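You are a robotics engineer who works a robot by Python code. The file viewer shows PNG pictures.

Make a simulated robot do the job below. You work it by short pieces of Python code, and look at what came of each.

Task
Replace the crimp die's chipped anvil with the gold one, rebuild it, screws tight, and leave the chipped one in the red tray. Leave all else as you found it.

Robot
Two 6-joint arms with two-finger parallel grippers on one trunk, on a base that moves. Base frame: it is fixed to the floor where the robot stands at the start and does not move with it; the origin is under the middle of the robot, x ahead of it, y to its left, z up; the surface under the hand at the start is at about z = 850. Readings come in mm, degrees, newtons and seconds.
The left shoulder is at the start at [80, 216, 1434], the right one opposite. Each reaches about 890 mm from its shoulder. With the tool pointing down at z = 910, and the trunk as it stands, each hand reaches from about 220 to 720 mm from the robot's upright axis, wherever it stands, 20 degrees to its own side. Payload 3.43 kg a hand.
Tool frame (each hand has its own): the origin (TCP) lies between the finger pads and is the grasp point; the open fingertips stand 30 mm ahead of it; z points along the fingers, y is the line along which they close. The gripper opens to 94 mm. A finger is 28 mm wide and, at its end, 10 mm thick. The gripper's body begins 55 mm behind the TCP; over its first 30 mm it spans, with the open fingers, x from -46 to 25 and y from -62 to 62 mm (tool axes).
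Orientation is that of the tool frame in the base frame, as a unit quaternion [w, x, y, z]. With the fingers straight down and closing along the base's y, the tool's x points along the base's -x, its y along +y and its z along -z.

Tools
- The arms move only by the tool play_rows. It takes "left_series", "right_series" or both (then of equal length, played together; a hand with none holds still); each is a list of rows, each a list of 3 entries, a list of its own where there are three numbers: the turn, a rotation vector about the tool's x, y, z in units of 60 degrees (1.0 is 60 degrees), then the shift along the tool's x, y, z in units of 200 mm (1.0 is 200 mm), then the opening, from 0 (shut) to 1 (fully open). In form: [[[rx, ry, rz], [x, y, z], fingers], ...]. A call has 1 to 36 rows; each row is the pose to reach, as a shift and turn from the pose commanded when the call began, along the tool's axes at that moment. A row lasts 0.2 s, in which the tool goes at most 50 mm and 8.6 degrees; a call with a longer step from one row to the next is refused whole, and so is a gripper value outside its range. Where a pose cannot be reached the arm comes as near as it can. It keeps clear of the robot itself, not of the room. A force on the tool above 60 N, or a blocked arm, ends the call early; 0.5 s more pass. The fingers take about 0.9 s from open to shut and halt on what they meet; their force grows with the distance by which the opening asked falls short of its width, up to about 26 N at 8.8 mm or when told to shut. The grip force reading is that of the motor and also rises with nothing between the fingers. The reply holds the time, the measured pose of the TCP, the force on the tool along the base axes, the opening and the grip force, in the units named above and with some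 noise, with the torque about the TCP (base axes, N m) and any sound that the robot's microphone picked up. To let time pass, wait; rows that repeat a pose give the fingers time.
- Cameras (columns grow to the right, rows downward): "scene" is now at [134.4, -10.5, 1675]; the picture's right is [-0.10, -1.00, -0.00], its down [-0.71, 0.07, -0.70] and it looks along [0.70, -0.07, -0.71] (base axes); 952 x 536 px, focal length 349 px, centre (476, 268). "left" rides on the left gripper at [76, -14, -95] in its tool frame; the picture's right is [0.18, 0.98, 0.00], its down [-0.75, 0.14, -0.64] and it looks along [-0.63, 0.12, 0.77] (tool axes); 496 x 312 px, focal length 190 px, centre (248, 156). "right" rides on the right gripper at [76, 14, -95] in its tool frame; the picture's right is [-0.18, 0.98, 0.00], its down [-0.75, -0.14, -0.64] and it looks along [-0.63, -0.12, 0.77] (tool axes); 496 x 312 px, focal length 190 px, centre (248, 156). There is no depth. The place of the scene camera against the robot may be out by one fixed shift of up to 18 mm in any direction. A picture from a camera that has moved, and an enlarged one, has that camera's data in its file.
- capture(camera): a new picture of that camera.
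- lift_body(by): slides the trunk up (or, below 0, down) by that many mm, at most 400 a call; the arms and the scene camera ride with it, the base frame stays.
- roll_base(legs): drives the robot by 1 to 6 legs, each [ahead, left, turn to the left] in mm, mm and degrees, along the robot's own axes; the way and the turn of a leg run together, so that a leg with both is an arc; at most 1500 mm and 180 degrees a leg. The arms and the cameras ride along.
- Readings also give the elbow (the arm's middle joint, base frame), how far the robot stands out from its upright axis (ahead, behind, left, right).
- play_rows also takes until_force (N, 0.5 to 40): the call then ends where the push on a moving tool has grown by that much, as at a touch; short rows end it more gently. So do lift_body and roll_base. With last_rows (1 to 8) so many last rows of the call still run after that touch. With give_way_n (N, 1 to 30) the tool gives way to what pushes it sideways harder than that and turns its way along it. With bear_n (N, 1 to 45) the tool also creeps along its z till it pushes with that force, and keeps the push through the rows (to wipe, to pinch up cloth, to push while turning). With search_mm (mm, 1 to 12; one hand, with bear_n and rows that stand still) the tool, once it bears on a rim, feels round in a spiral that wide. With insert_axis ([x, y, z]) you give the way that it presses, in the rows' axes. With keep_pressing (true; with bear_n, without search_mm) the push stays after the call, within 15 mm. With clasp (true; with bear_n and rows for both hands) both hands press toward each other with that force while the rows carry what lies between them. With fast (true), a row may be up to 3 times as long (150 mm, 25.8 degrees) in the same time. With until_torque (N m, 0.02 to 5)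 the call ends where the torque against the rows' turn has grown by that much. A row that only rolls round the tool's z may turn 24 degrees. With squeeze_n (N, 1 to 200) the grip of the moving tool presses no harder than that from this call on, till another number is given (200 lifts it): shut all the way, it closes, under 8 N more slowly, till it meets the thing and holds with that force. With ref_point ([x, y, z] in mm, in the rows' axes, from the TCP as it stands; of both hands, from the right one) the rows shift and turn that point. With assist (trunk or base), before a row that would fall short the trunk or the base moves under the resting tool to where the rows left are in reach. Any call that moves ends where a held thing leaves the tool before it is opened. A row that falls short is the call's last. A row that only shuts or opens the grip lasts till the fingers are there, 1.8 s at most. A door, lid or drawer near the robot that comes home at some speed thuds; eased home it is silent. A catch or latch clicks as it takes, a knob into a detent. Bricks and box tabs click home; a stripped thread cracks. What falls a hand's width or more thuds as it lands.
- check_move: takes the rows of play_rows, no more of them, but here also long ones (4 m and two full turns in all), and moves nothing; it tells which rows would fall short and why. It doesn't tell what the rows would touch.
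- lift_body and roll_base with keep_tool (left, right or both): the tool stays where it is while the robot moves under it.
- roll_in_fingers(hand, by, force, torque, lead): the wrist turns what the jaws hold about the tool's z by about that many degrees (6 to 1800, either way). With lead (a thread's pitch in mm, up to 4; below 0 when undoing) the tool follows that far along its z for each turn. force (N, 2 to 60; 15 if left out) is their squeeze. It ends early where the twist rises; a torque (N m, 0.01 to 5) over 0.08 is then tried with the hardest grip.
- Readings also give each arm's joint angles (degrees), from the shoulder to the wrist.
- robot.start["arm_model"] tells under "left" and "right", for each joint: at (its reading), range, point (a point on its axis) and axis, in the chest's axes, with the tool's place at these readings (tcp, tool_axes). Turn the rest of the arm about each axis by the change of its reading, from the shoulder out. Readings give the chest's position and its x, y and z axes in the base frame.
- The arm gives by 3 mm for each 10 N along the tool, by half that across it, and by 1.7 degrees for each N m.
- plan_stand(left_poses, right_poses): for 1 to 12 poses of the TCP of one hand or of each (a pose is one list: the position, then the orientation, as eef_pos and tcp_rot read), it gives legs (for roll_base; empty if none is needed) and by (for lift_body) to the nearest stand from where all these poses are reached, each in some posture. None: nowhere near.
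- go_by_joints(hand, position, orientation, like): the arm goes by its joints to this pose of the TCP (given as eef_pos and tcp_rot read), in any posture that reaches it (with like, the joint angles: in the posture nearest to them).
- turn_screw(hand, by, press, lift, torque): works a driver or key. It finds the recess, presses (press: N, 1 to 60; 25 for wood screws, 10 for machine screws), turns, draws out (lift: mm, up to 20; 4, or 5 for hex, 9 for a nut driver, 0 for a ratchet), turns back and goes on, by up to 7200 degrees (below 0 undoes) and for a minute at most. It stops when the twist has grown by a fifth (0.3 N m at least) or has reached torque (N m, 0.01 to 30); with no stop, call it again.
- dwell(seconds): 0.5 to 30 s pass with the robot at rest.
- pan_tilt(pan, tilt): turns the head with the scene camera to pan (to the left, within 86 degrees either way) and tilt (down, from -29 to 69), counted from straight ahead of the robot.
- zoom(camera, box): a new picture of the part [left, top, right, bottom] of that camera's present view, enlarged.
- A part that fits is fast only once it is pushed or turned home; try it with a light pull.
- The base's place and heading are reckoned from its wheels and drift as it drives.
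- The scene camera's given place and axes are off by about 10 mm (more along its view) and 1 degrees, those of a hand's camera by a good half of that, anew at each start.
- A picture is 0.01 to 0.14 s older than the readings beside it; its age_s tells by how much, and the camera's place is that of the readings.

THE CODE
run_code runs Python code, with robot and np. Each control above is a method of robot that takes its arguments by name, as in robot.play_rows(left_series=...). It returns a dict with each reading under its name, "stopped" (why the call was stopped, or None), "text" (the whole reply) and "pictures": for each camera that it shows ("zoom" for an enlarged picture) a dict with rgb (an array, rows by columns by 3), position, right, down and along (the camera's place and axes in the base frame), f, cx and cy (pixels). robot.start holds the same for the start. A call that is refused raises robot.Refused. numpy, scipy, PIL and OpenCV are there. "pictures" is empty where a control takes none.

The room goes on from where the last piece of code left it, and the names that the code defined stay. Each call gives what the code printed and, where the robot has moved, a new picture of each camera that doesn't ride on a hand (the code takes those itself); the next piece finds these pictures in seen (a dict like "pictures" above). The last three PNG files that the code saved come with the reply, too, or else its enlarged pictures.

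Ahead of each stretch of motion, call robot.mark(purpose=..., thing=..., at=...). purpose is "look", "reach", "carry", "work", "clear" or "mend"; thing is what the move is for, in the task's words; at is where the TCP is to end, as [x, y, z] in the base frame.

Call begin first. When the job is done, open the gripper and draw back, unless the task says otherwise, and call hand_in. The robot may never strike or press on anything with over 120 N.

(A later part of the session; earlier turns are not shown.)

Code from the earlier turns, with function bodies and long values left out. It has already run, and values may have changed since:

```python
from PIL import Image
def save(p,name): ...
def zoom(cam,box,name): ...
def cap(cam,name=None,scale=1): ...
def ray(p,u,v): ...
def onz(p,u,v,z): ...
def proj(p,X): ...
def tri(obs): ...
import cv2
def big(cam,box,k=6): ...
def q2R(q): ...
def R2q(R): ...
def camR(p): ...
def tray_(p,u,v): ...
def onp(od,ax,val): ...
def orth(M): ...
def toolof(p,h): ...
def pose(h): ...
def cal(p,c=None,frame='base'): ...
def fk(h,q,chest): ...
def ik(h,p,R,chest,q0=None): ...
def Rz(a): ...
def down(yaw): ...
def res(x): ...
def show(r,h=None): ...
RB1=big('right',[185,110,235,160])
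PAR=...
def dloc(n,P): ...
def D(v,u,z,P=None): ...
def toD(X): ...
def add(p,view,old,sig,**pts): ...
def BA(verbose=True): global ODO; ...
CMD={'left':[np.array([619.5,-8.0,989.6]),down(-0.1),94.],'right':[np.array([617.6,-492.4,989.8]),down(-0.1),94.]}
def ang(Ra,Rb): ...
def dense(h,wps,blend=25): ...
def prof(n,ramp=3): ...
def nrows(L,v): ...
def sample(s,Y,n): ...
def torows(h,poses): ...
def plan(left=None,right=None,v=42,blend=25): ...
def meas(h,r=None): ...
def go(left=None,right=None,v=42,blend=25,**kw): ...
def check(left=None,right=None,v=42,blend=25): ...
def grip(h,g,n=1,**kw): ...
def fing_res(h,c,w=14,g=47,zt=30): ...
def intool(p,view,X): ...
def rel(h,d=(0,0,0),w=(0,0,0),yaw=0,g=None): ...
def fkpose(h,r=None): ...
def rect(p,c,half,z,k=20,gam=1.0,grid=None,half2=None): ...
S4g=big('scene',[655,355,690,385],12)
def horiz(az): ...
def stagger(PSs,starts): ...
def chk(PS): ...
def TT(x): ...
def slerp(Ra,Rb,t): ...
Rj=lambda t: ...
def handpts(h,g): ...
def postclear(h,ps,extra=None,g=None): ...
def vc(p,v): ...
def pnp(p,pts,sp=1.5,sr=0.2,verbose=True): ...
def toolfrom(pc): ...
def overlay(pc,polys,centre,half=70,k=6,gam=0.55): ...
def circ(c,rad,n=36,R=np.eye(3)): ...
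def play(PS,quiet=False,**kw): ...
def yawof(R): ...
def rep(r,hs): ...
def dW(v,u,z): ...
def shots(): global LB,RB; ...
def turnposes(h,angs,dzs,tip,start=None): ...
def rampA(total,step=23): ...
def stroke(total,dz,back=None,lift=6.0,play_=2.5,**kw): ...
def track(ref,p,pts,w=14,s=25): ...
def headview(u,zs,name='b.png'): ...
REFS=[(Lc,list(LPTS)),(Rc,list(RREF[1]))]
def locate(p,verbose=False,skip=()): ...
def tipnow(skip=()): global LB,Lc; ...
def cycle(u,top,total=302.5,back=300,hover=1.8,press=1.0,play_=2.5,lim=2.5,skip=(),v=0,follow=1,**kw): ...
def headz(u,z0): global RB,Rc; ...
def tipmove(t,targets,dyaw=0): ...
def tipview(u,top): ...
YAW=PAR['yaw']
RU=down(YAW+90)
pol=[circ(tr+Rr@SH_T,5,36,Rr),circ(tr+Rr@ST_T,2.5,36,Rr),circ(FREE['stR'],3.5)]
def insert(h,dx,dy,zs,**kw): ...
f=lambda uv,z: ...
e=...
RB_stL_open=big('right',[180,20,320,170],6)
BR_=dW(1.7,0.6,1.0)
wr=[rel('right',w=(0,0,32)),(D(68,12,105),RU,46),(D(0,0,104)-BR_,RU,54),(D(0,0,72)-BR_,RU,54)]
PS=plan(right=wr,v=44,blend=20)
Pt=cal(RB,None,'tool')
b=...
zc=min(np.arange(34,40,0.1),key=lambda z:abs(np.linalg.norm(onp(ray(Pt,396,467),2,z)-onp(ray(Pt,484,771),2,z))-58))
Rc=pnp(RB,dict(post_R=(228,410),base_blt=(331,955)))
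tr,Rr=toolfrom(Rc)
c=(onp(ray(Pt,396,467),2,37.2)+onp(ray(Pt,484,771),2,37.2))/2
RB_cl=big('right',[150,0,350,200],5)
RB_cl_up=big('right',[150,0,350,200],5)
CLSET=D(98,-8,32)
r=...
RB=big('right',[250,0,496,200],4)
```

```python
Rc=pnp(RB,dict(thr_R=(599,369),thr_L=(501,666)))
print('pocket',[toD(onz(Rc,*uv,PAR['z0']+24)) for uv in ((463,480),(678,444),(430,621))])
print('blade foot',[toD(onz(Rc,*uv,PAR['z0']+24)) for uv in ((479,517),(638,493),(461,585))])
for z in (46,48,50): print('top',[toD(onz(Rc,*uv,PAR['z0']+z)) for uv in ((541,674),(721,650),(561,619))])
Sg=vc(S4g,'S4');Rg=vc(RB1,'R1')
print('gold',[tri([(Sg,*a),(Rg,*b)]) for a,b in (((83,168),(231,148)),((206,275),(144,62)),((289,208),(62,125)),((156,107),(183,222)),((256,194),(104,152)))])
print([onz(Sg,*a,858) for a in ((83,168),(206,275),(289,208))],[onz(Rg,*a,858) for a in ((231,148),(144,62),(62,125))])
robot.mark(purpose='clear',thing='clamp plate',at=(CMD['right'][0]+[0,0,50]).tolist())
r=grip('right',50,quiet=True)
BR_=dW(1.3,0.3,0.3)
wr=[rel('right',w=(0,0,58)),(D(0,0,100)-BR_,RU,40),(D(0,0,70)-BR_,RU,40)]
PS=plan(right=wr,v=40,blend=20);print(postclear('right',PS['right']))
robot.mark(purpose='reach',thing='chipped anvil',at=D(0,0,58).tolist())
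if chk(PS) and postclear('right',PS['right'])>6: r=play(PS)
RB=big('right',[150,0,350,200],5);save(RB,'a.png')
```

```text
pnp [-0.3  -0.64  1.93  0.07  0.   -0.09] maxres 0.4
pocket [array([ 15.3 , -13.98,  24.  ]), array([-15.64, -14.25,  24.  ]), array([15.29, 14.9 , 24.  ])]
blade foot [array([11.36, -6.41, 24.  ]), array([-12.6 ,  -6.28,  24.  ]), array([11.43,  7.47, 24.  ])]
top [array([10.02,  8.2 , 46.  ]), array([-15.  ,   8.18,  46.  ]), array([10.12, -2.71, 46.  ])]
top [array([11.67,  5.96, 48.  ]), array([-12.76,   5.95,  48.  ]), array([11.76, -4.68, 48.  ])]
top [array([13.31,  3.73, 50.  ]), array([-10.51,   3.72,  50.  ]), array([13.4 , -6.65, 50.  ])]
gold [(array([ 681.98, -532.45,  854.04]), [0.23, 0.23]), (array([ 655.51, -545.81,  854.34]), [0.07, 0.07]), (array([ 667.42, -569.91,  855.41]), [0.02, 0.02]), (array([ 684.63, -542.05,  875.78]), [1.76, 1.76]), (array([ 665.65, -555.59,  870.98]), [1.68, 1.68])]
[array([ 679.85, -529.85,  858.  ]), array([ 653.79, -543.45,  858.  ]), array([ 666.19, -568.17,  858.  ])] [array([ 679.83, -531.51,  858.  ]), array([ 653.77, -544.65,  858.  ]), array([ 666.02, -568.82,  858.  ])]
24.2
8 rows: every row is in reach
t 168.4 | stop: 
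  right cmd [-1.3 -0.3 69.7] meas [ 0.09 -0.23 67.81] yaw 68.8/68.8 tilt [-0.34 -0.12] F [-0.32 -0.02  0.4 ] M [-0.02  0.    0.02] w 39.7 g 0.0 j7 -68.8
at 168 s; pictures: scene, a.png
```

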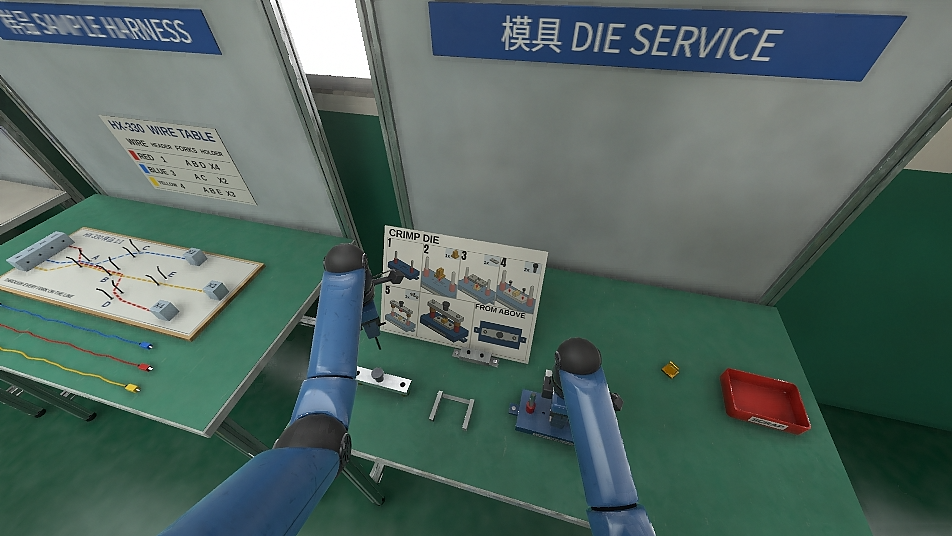

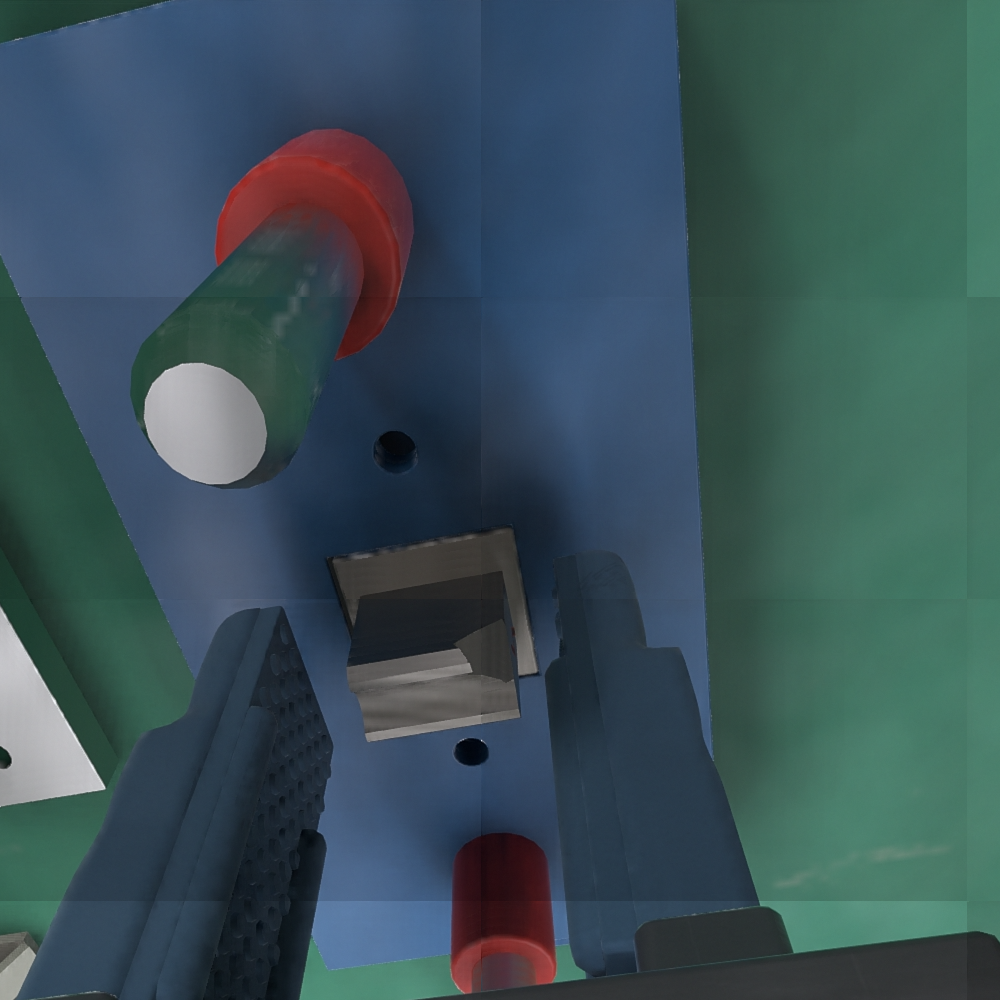

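```python
RP={'post_R':(205,423),'base_blt':(327,970),'thr_R':(395,452),'thr_L':(471,751)}
Rc=pnp(RB,RP);REFS.append((Rc,list(RP)));RC_POCKET=Rc;tr,Rr=toolfrom(Rc);print(toD(tr),yawof(Rr)-YAW)
print([toD(onz(Rc,*uv,PAR['z0']+24)) for uv in ((324,558),(514,525),(541,676))])
pad=toD(tr+Rr@[0,0,20]);print(pad)
r=go(right=[rel('right',w=dW(-pad[0]*0.7,-pad[1]*0.7,58.5-toD(tr)[2]),g=34)],v=8)
if not r['stopped']: r=grip('right',0)
AN_HOME=[CMD['right'][0].copy(),CMD['right'][1].copy()]
RB_an=big('right',[150,0,350,200],5);save(RB_an,'b.png')
TRAY=np.array([575,-700,850.])
if 21<r['right_grip_width']<25:
    robot.mark(purpose='carry',thing='chipped anvil',at=[575,-700,893])
    r=go(right=[rel('right',w=(0,0,14))],v=4,until_force=10)
RB_an_up=big('right',[150,0,350,200],5);save(RB_an_up,'a.png')
St=big('scene',[712,360,820,442],8);save(St,'c.png')
```

```text
pnp [ 0.28 -0.69 -0.55 -0.03 -0.06 -0.09] maxres 0.5
[-0.09 -0.31 67.79] 90.03454036714291
[array([ 15.58, -14.28,  24.  ]), array([-15.64, -14.05,  24.  ]), array([-15.59,  14.89,  24.  ])]
[-0.2  -0.32 47.79]
t 169.3 | stop: 
  right cmd [-1.16 -0.08 60.41] meas [ 0.06  0.58 58.9 ] yaw 68.8/68.8 tilt [-0.34 -0.12] F [-0.05  0.41  0.3 ] M [0.02 0.01 0.02] w 33.8 g 0.0 j7 -68.6
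t 170.1 | stop: 
  right cmd [-1.16 -0.08 60.41] meas [-0.5  -0.7  60.21] yaw 68.8/68.7 tilt [-0.33 -0.03] F [0.37 0.14 0.4 ] M [ 0.01 -0.04  0.02] w 23.4 g 26.4 j7 -68.8
  extra: ['left_mean force: [-0.11, -0.09, -0.05]', 'right_mean force: [-0.37, -0.05, 0.64]']
t 171.7 | stop: 
  right cmd [-1.16 -0.08 74.41] meas [ 1.48  1.11 73.75] yaw 68.8/68.8 tilt [-0.42 -0.08] F [ 0.13  0.48 -1.  ] M [ 0.    0.   -0.01] w 23.3 g 26.4 j7 -68.6
at 172 s; pictures: scene, b.png, a.png, c.png
```

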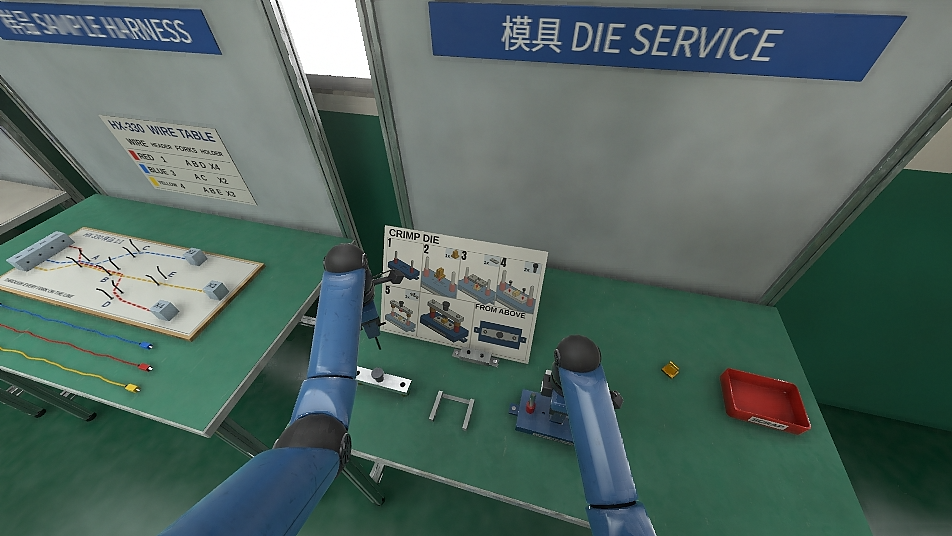

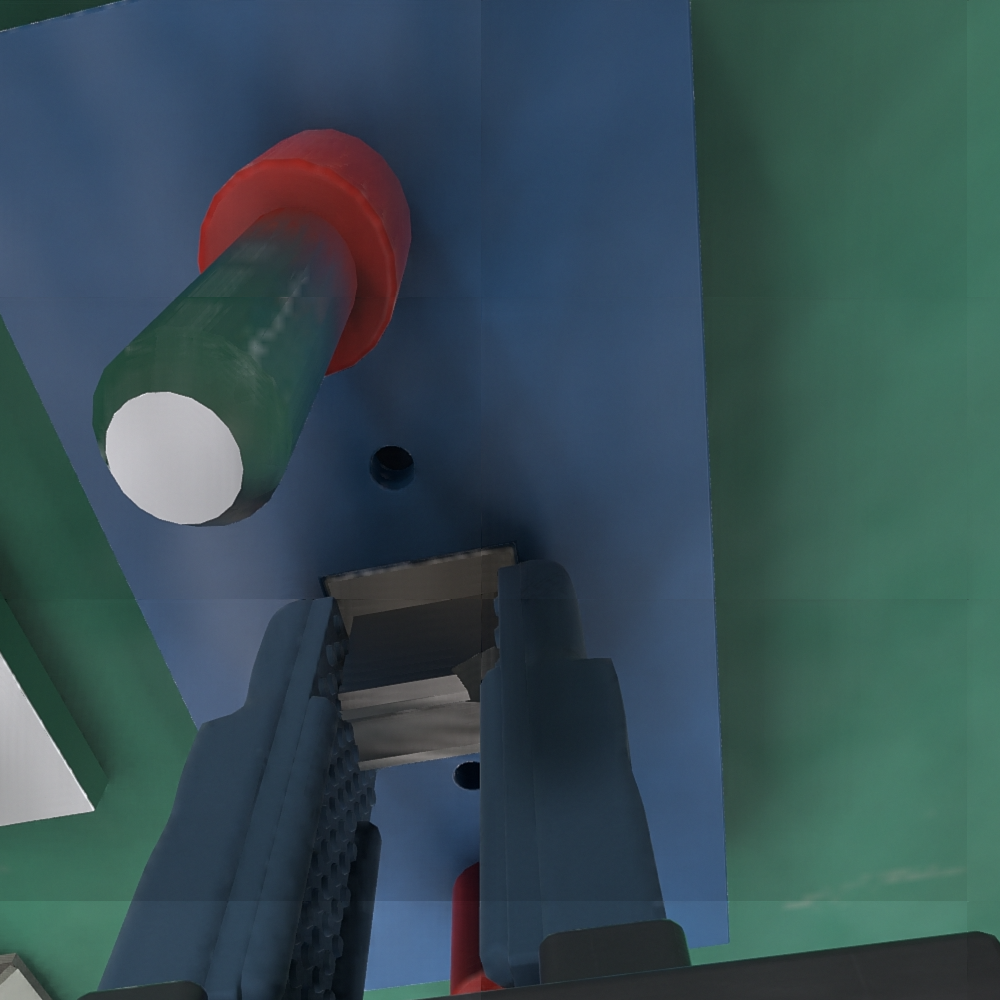

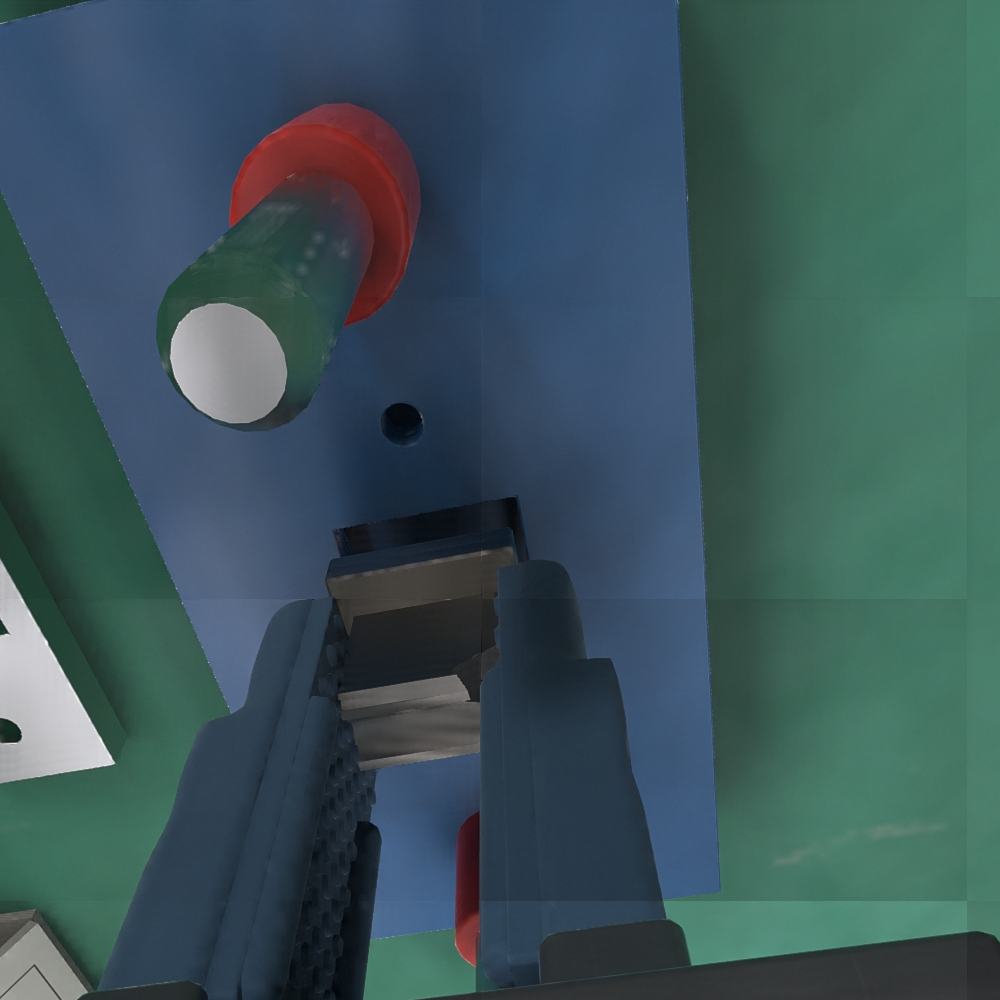

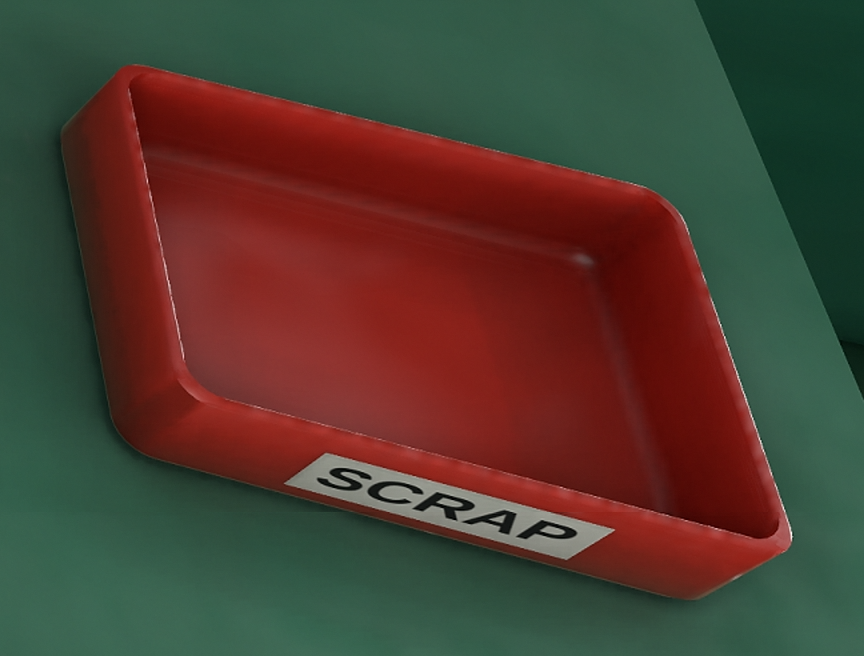

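```python
Stc=cal(St);cs=np.array([toD(onz(Stc,*uv,885)) for uv in ((120,60),(675,190),(800,553),(182,397))]);print(cs,cs.mean(0))
tv,tu=cs.mean(0)[:2]+[0,15]
wr=[(D(4,0,92),),(D(68,-5,105),),(D(tv,tu,102),),(D(tv,tu,52),)]
PS=plan(right=wr,v=44,blend=25);print(postclear('right',PS['right'],g=24),D(tv,tu,52))
if chk(PS) and postclear('right',PS['right'],g=24)>6:
    r=play(PS)
    RB=big('right',[120,0,380,200],3);save(RB,'b.png')
    if not r['stopped']: r=go(right=[rel('right',w=(0,0,-13))],v=2,until_force=3)
RB=big('right',[120,0,380,200],3);save(RB,'a.png')
```

```text
[[ 221.68 -391.07   34.85]
 [ 216.69 -538.91   34.85]
 [ 107.96 -534.     34.85]
 [ 112.23 -384.35   34.85]] [ 164.64 -462.08   34.85]
31.0 [ 579.03 -704.62  902.15]
17 rows: every row is in reach
t 175.5 | stop: 
  right cmd [ 164.64 -447.08   52.  ] meas [ 164.52 -446.4    53.89] yaw 68.8/68.7 tilt [-0.08 -0.29] F [-0.19 -0.61 -2.8 ] M [ 0.01 -0.06  0.  ] w 23.3 g 26.3 j7 -123.1
t 177.5 | stop: stopped in row 8 (right hand): the force on the tool changed by as much as was asked; the commanded pose now lies on the row's line, as far 
  right cmd [ 164.64 -447.08   47.08] meas [ 167.19 -445.72   47.56] yaw 68.8/68.8 tilt [-0.14 -0.28] F [ 0.21  0.3  -0.6 ] M [-0.01  0.02  0.  ] w 23.3 g 25.6 j7 -122.9
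at 178 s; pictures: scene, b.png, a.png
```

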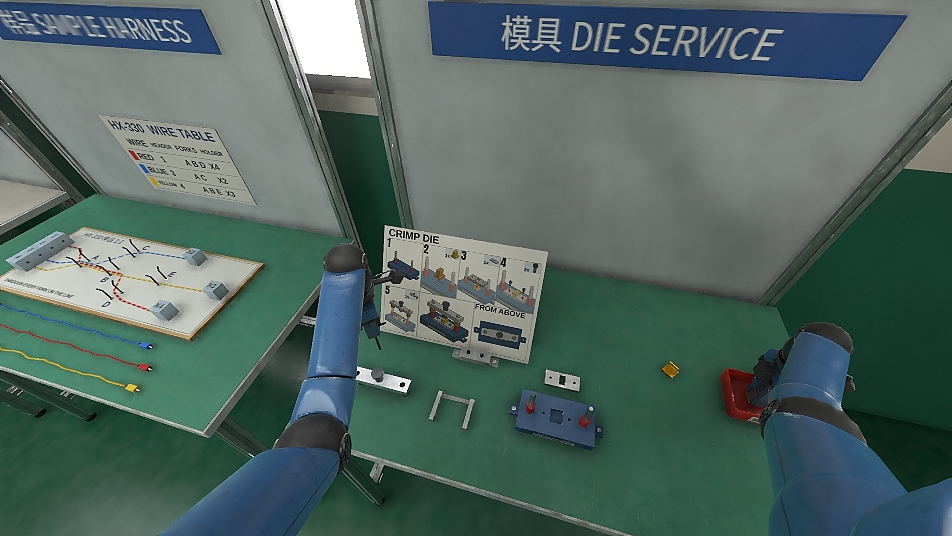

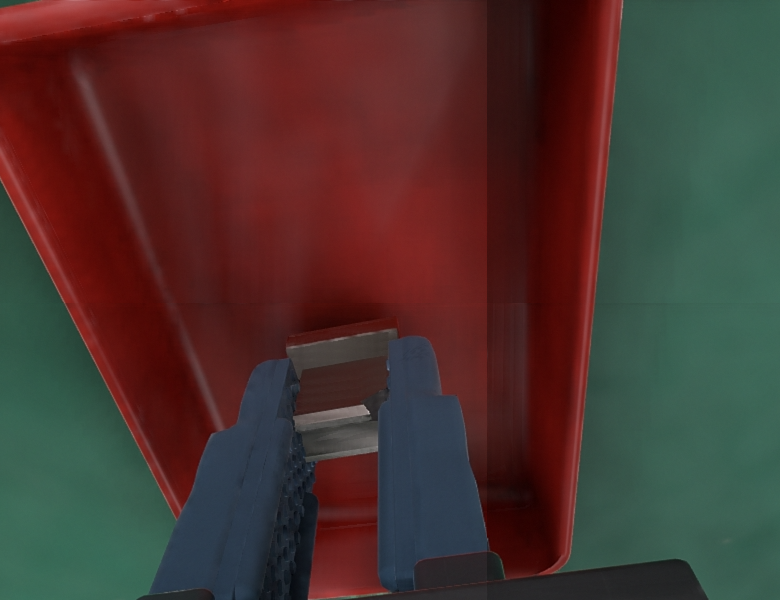

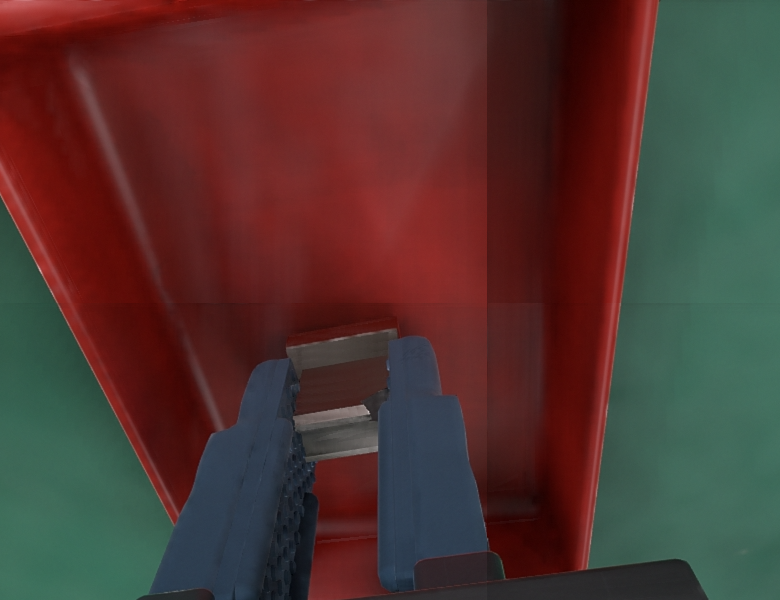

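```python
Sd=big('scene',[500,362,615,456],8);save(Sd,'c.png')
robot.mark(purpose='clear',thing='chipped anvil',at=(CMD['right'][0]+[0,0,50]).tolist())
r=grip('right',40,quiet=True)
GOLD=np.array([673.2,-550,850.15]);RG=down(116.6)
wr=[rel('right',w=(0,0,48)),(GOLD+[0,0,95]-BR_,RG,42),(GOLD+[0,0,58]-BR_,RG,42)]
PS=plan(right=wr,v=46,blend=20)
robot.mark(purpose='reach',thing='gold anvil',at=(GOLD+[0,0,44]).tolist())
if chk(PS): r=play(PS)
RB=big('right',[150,0,350,200],5);save(RB,'a.png')
```

```text
11 rows: every row is in reach
t 180.9 | stop: 
  right cmd [ 195.16 -269.16   57.7 ] meas [ 199.55 -269.75   55.82] yaw 116.6/116.3 tilt [-0.29 -0.05] F [0.47 0.18 0.  ] M [0.01 0.01 0.  ] w 40.0 g 0.1 j7 -152.9
at 181 s; pictures: scene, c.png, a.png
```

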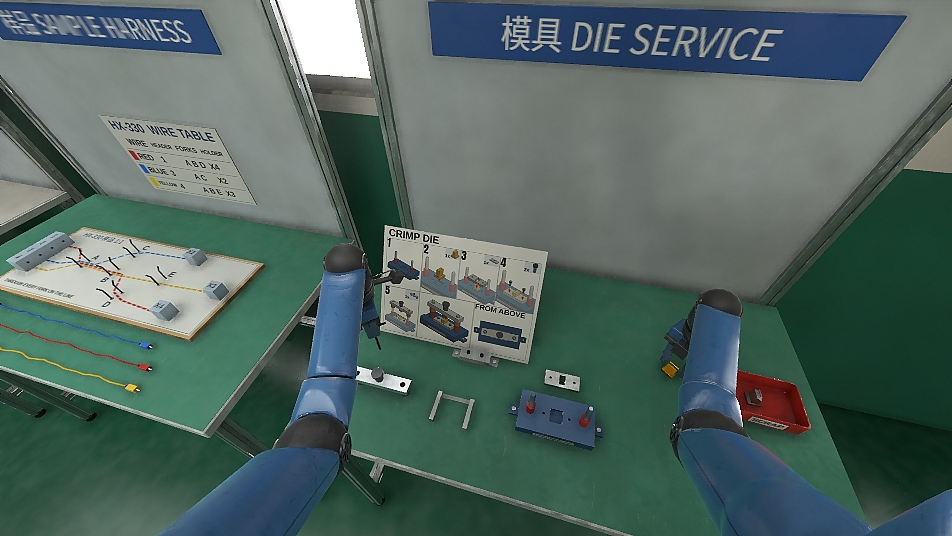

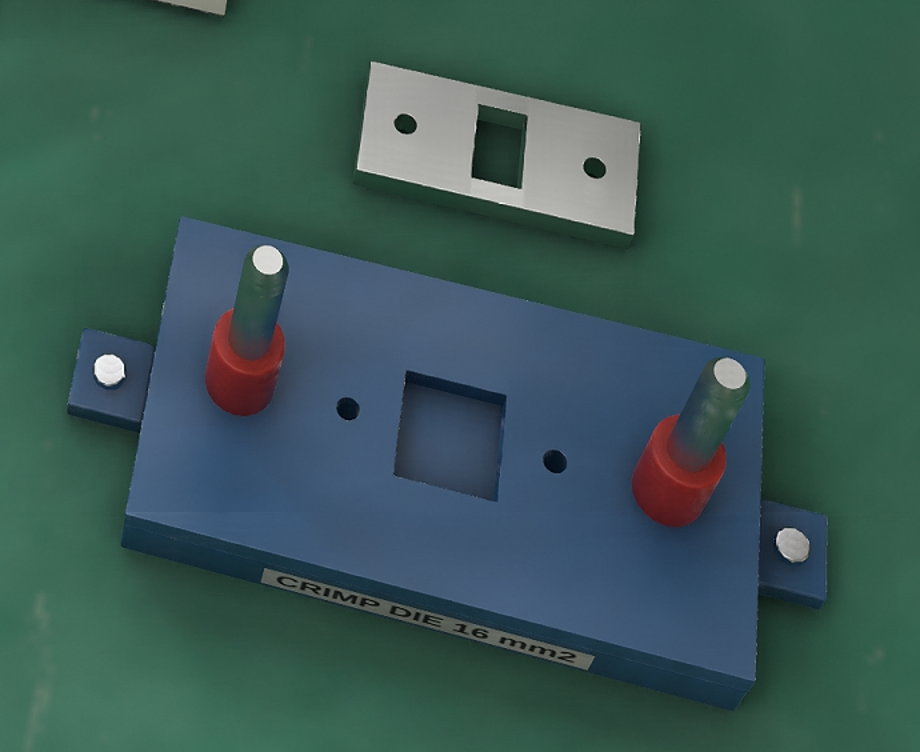

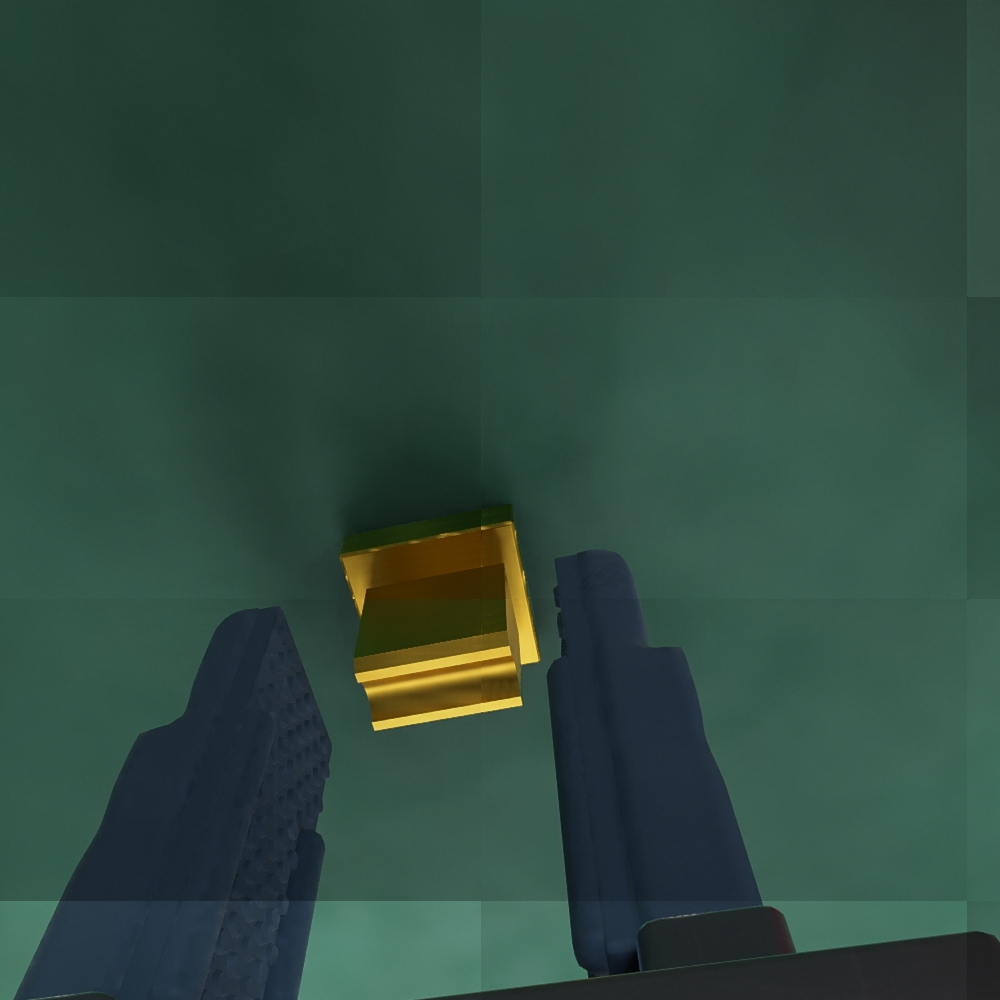

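```python
Pt=cal(RB,None,'tool');Pa=cal(RB_an_up,None,'tool')
print('chipped in hand',[onp(ray(Pa,*uv),2,35.7) for uv in ((326,580),(515,547))],[onp(ray(Pa,*uv),2,z) for z in (41.7,43.7) for uv in ((329,562),(512,528))])
for z in (47,48,49,50): print(z,[onp(ray(Pt,*uv),2,z) for uv in ((340,555),(514,521),(540,661))],[onp(ray(Pt,*uv),2,z-24) for uv in ((374,731),(522,705))])
F_=np.array([onp(ray(Pt,*uv),2,48.3) for uv in ((340,555),(514,521),(540,661))]);c=(F_[0]+F_[2])/2
a=np.degrees(np.arctan2(F_[1,0]-F_[0,0],F_[1,1]-F_[0,1]));print(c,a)
assert np.hypot(*c[:2])<3 and abs(a)<3
r=go(right=[rel('right',(c[0],c[1],12.6),yaw=a,g=34)],v=8)
if not r['stopped']: r=grip('right',0)
RB_g=big('right',[150,0,350,200],5);save(RB_g,'a.png')
```

```text
chipped in hand [array([ 13.92, -14.54,  35.7 ]), array([13.86, 15.26, 35.7 ])] [array([ 14.04, -14.79,  41.7 ]), array([14.26, 15.02, 41.7 ]), array([ 13.13, -15.32,  43.7 ]), array([13.35, 14.91, 43.7 ])]
47 [array([ 12.5 , -14.04,  47.  ]), array([12.98, 15.26, 47.  ]), array([-14.08,  15.39,  47.  ])] [array([ -6.84, -11.26,  23.  ]), array([-6.33, 12.58, 23.  ])]
48 [array([ 12.05, -14.29,  48.  ]), array([12.54, 15.22, 48.  ]), array([-14.71,  15.34,  48.  ])] [array([ -7.54, -11.53,  24.  ]), array([-7.02, 12.5 , 24.  ])]
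49 [array([ 11.6 , -14.54,  49.  ]), array([12.09, 15.17, 49.  ]), array([-15.34,  15.3 ,  49.  ])] [array([ -8.23, -11.81,  25.  ]), array([-7.71, 12.42, 25.  ])]
50 [array([ 11.16, -14.79,  50.  ]), array([11.65, 15.12, 50.  ]), array([-15.97,  15.25,  50.  ])] [array([ -8.93, -12.09,  26.  ]), array([-8.41, 12.34, 26.  ])]
[-1.49  0.48 48.3 ] 0.9386516302901579
t 181.8 | stop: 
  right cmd [ 193.74 -268.52   45.1 ] meas [ 197.01 -268.09   44.57] yaw 117.5/117.3 tilt [-0.4  0. ] F [ 0.42 -0.8   0.9 ] M [-0.03  0.02 -0.02] w 34.3 g 0.0 j7 -153.7
t 182.6 | stop: 
  right cmd [ 193.74 -268.52   45.1 ] meas [ 196.75 -267.7    44.74] yaw 117.5/117.3 tilt [-0.43 -0.01] F [-0.91  0.4  -0.6 ] M [ 0.01 -0.02  0.  ] w 23.4 g 26.2 j7 -153.7
  extra: ['left_mean force: [0.13, 0.03, 0.11]', 'right_mean force: [0.01, 0.18, -0.04]']
at 183 s; pictures: scene, a.png
```

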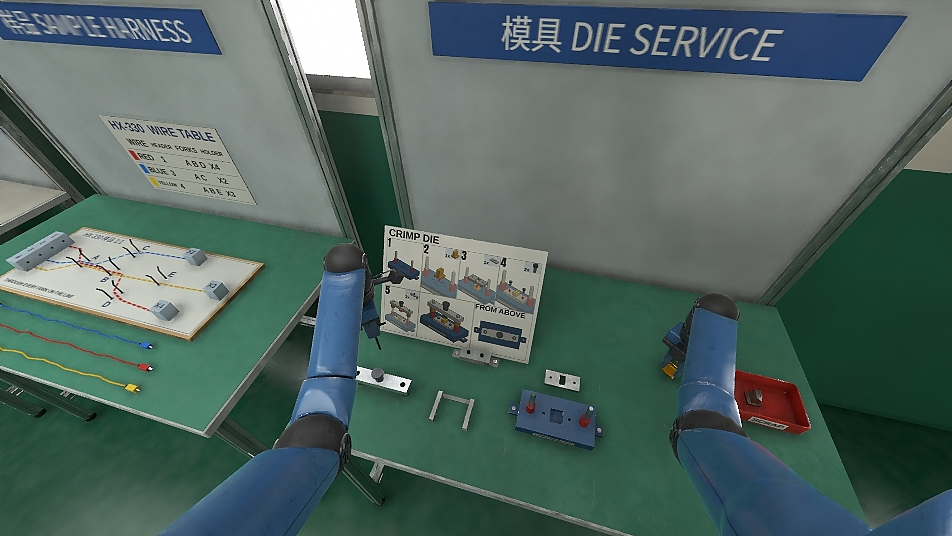

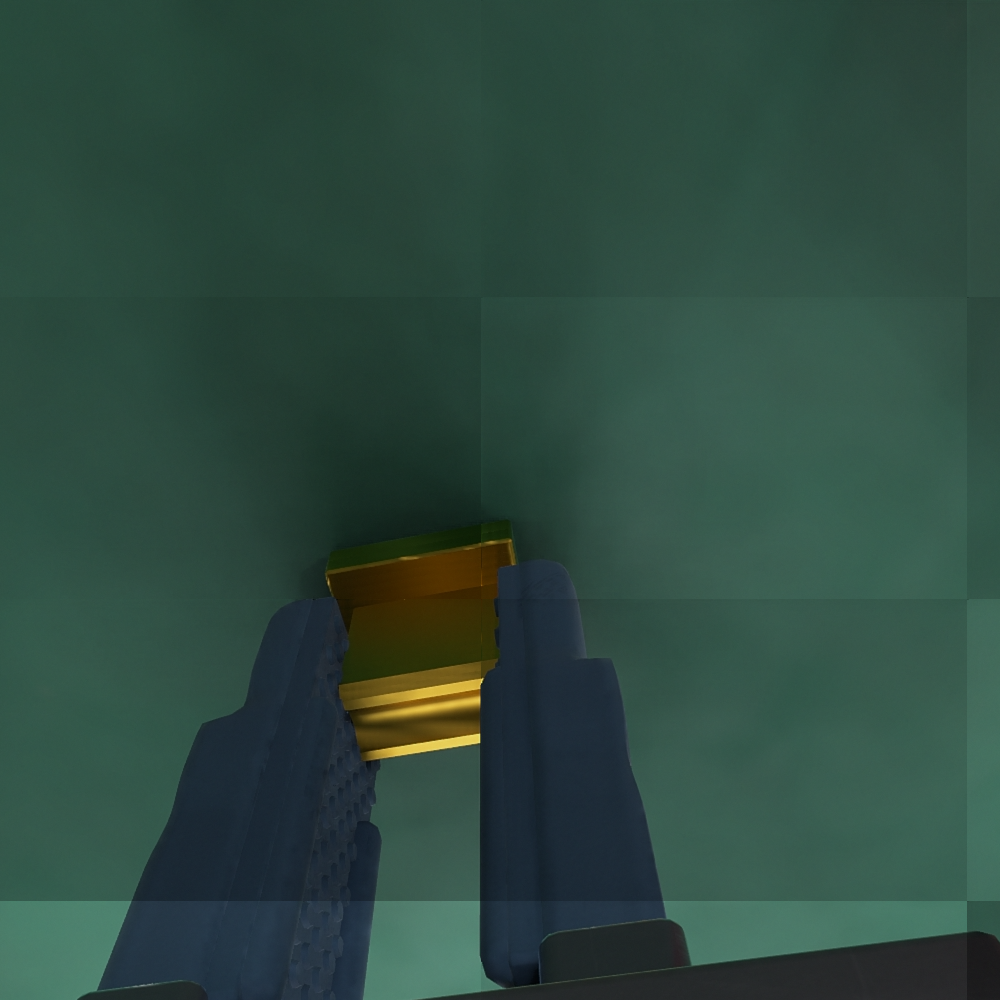

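```python
tgt=AN_HOME[0]+dW(0,0.8,13)
wr=[rel('right',w=(0,0,45)),(D(68,-8,102),RU),(tgt+[0,0,28],AN_HOME[1]),(tgt,)]
PS=plan(right=wr,v=44,blend=22);print(postclear('right',PS['right'],g=24))
robot.mark(purpose='carry',thing='gold anvil',at=AN_HOME[0].tolist())
if chk(PS) and postclear('right',PS['right'],g=24)>6: r=play(PS)
RB=big('right',[150,0,350,200],5);save(RB,'a.png')
Rc=locate(RB,True);tr,Rr=toolfrom(Rc);print(toD(tr),yawof(Rr)-YAW,Rc['found'])
def box(c,hv,hu,R=np.eye(3)): return np.array(c)+np.array([[hv,hu,0],[hv,-hu,0],[-hv,-hu,0],[-hv,hu,0]])@R.T
pol=[box(tr+Rr@[0.9,0.1,44.6],14,15,Rr),box(tr+Rr@[0.9,0.1,36.6],14,15,Rr),box(D(0,0.35,24),15.5,14.5,Rz(YAW)),box(tr+Rr@[0.9,0.1,12.6],5.4,12,Rr)]
Image.fromarray(overlay(Rc,pol,tr+Rr@[0,0,35],150,3,0.6)).save('b.png')
```

```text
27.4
13 rows: every row is in reach
t 185.7 | stop: 
  right cmd [-1.16  0.72 73.41] meas [-0.85  1.17 72.67] yaw 68.8/68.5 tilt [-0.14 -0.18] F [-0.39  0.17 -1.4 ] M [ 0.02  0.02 -0.03] w 23.3 g 26.0 j7 -68.2
Traceback (most recent call last):
  File "code69", line 7, in <module>
    Rc=locate(RB,True);tr,Rr=toolfrom(Rc);print(toD(tr),yawof(Rr)-YAW,Rc['found'])
  File "code41", line 16, in locate
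    if len(pts)<3: raise RuntimeError('lost %s'%list(pts))
                   ^^^^^^^^^^^^^^^^^^^^^^^^^^^^^^^^^^^^^^^
RuntimeError: lost ['post_R', 'thr_R']
at 186 s; pictures: scene, a.png
```

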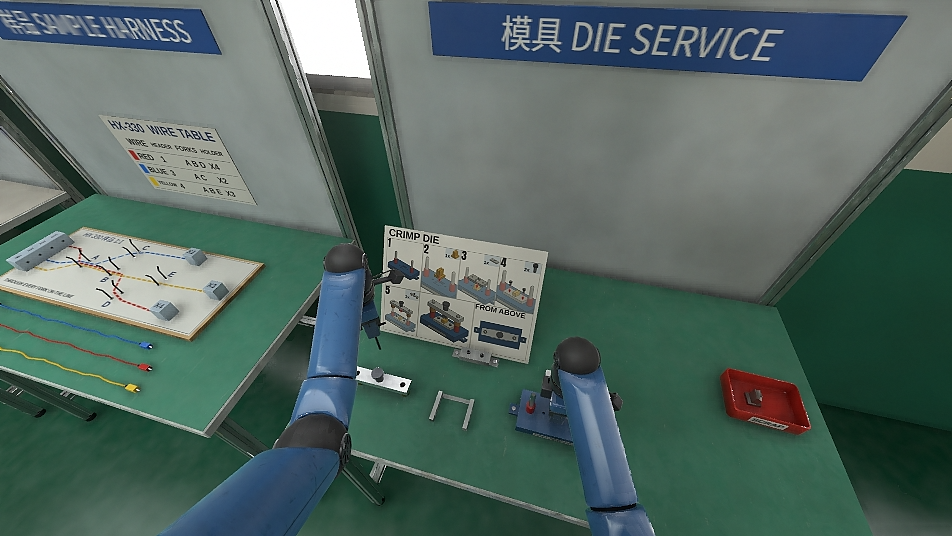

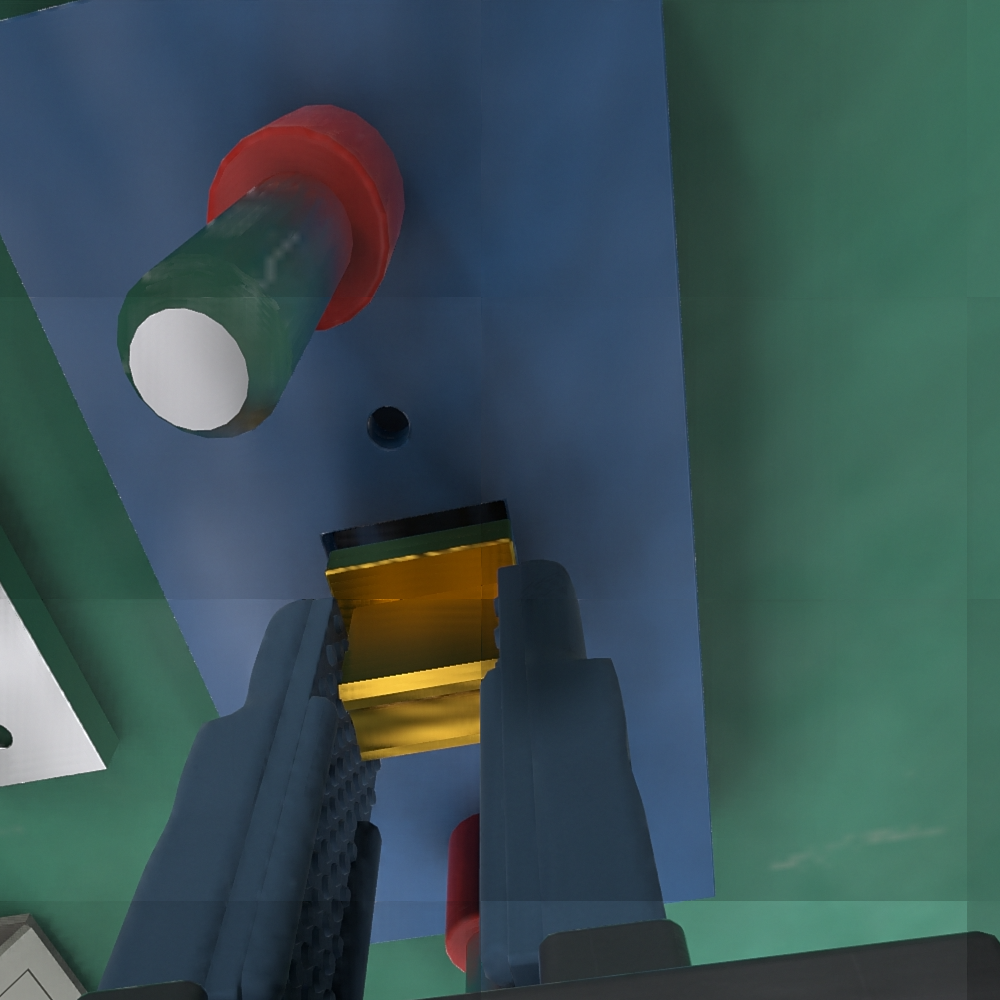

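```python
RP={'post_R':(188.5,369),'base_flt':(714,897),'thr_R':(389,428),(15.58,-14.2,24):(320,534),(-15.64,-14.1,24):(505,500)}
Rc=pnp(RB,RP);tr,Rr=toolfrom(Rc);print(toD(tr),yawof(Rr)-YAW)
REFS.append((Rc,['post_R','base_flt','thr_R']))
def box(c,hv,hu,R=np.eye(3)): return np.array(c)+np.array([[hv,hu,0],[hv,-hu,0],[-hv,-hu,0],[-hv,hu,0]])@R.T
Pt=cal(RB,None,'tool');fc=np.array([onp(ray(Pt,*uv),2,36.6) for uv in ((326,572),(514,539))]);print(fc)
ac=fc.mean(0)[:2]-[13.9,0]
pol=[box(tr+Rr@[*ac,44.6],14,15,Rr),box(tr+Rr@[*ac,36.6],14,15,Rr),box(D(0,0.35,24),15.5,14.5,Rz(YAW)),box(tr+Rr@[*ac,12.6],5.4,12,Rr)]
Image.fromarray(overlay(Rc,pol,tr+Rr@[0,0,35],150,3,0.6)).save('b.png');print(ac,toD(tr+Rr@[*ac,44.6]))
```

```text
pnp [-1.07 -0.26 -0.06  0.12 -0.   -0.04] maxres 1.0
[-1.05  1.95 72.59] 89.7425760622937
[[ 14.81 -14.38  36.6 ]
 [ 14.76  15.28  36.6 ]]
[0.88 0.45] [-1.52  0.93 27.99]
at 186 s; pictures: b.png
```

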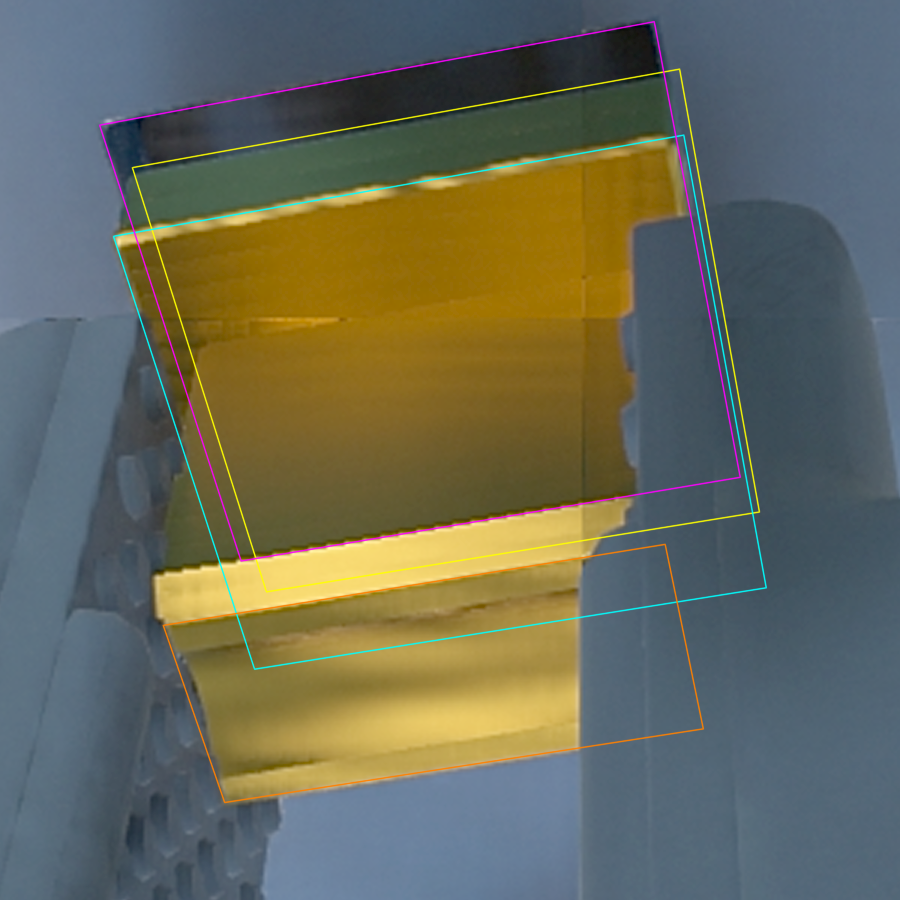

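```python
AC=np.array([0.85,0.3,44.3])
def rloc(box=[150,0,350,200],**k):
    global RB,Rc,tr,Rr
    RB=big('right',box,5);Rc=locate(RB,**k);tr,Rr=toolfrom(Rc)
r=play({'right':[rel('right',w=dW(1.0,-0.4,-1.0),yaw=0.15),rel('right',w=dW(1.4,-0.6,-2.5),yaw=0.25)]})
rloc();b=toD(tr+Rr@AC);print(b,yawof(Rr)-YAW)
e=np.array([0-b[0],0.35-b[1]])
if np.hypot(*e)<1.2:
    r=play({'right':[rel('right',w=dW(e[0]*0.8,e[1]*0.8,-z)) for z in (0.6,1.5,2.7,4.2,6,7.8,9.3,10.5,11.7,13)]},until_force=4)
    rloc();print(toD(tr+Rr@AC))
save(RB,'a.png')
```

```text
t 186.3 | stop: 
  right cmd [ 0.24  0.12 70.91] meas [ 1.64  1.09 69.2 ] yaw 69.0/69.0 tilt [-0.06 -0.12] F [-0.62 -0.35  0.  ] M [0.01 0.   0.01] w 23.3 g 25.6 j7 -68.9
Traceback (most recent call last):
  File "code71", line 6, in <module>
    rloc();b=toD(tr+Rr@AC);print(b,yawof(Rr)-YAW)
    ~~~~^^
  File "code71", line 4, in rloc
    RB=big('right',box,5);Rc=locate(RB,**k);tr,Rr=toolfrom(Rc)
                             ~~~~~~^^^^^^^^
  File "code41", line 16, in locate
    if len(pts)<3: raise RuntimeError('lost %s'%list(pts))
                   ^^^^^^^^^^^^^^^^^^^^^^^^^^^^^^^^^^^^^^^
RuntimeError: lost ['post_R', 'thr_R']
at 186 s; pictures: scene, 953_zoom.png, 954_zoom.png, 955_zoom.png
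```

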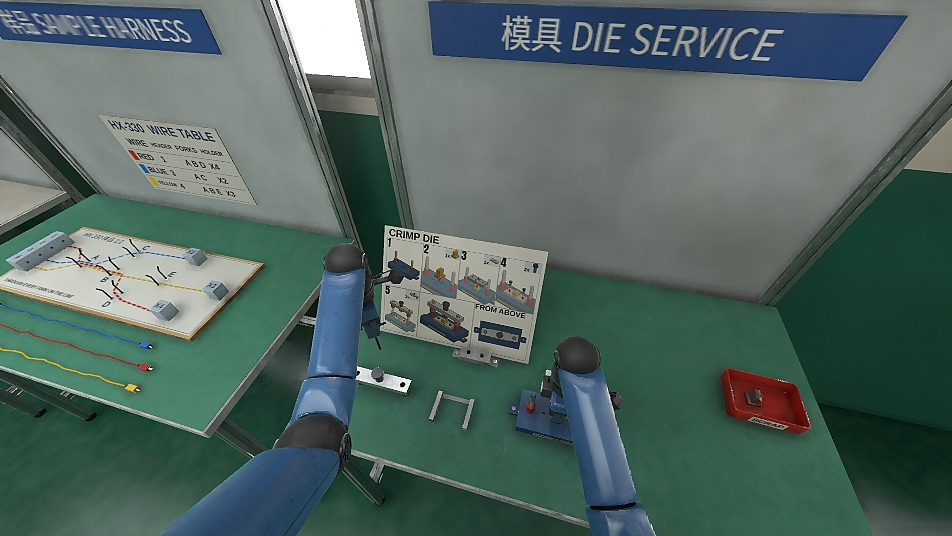

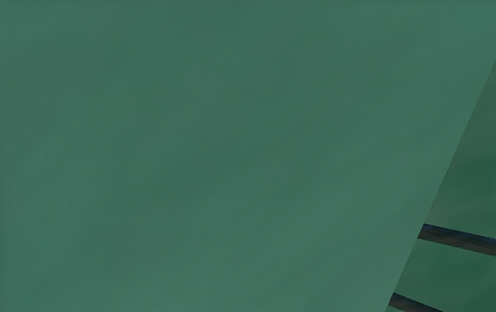

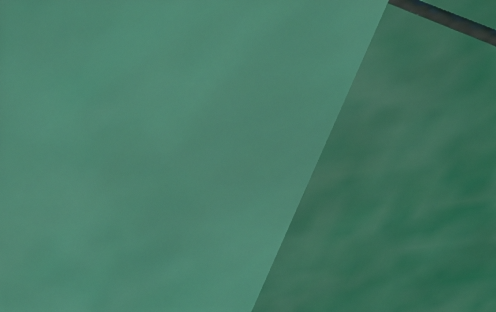

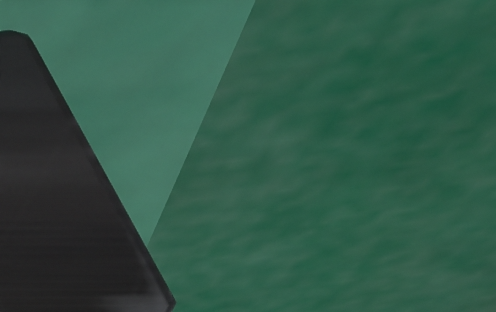

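```python
def locate(p,verbose=False,skip=(),minpts=2):
    pc=cal(p)
    ref,names=min([x for x in REFS if x[0]['cam']==p['cam']],key=lambda x:np.linalg.norm(x[0]['position']-pc['position']))
    H,W=p['rgb'].shape[:2]
    def ch(im,n):
        im=im.astype(np.float32)
        return (im[...,2]-im[...,1])/(im.sum(2)+10) if n[:4]=='base' else im.mean(2)
    for it,S in enumerate((4,1.5)):
        pts={}
        for n in names:
            if n in skip: continue
            l=dloc(n,PAR);k=10;hw=5 if n[:3] in ('pos','scr','hol','thr','bol') else 2.5
            uv=proj(pc,D(*l))
            if not(15<uv[0]<W-15 and 15<uv[1]<H-15): continue
            T=ch(rect(ref,l,hw,l[2],k),n);I=ch(rect(pc,l,hw+S,l[2],k),n)
            m=cv2.matchTemplate(I,T,cv2.TM_CCOEFF_NORMED);_,mx,_,(x,y)=cv2.minMaxLoc(m);s=int(S*k)
            if mx>0.88 and 0<x<2*s and 0<y<2*s: pts[n]=proj(pc,D(l[0]-(y-s)/k,l[1]-(x-s)/k,l[2]))
        if len(pts)<minpts: raise RuntimeError('lost %s'%list(pts))
        pc=pnp(p,pts,verbose=verbose and it==1)
    pc['found']=list(pts); return pc
Rc=locate(RB,True);tr,Rr=toolfrom(Rc);b=toD(tr+Rr@AC);print(b,yawof(Rr)-YAW,Rc['found'])
pol=[box(tr+Rr@AC,14,15,Rr),box(D(0,0.35,24),15.5,14.5,Rz(YAW))]
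Image.fromarray(overlay(Rc,pol,tr+Rr@[0,0,35],150,3,0.6)).save('b.png')
```

```text
pnp [-0.6   0.03 -0.71 -0.07 -0.02 -0.04] maxres 0.2
[ 1.14  0.79 25.15] 90.25166589177616 ['post_R', 'thr_R']
at 186 s; pictures: b.png
```

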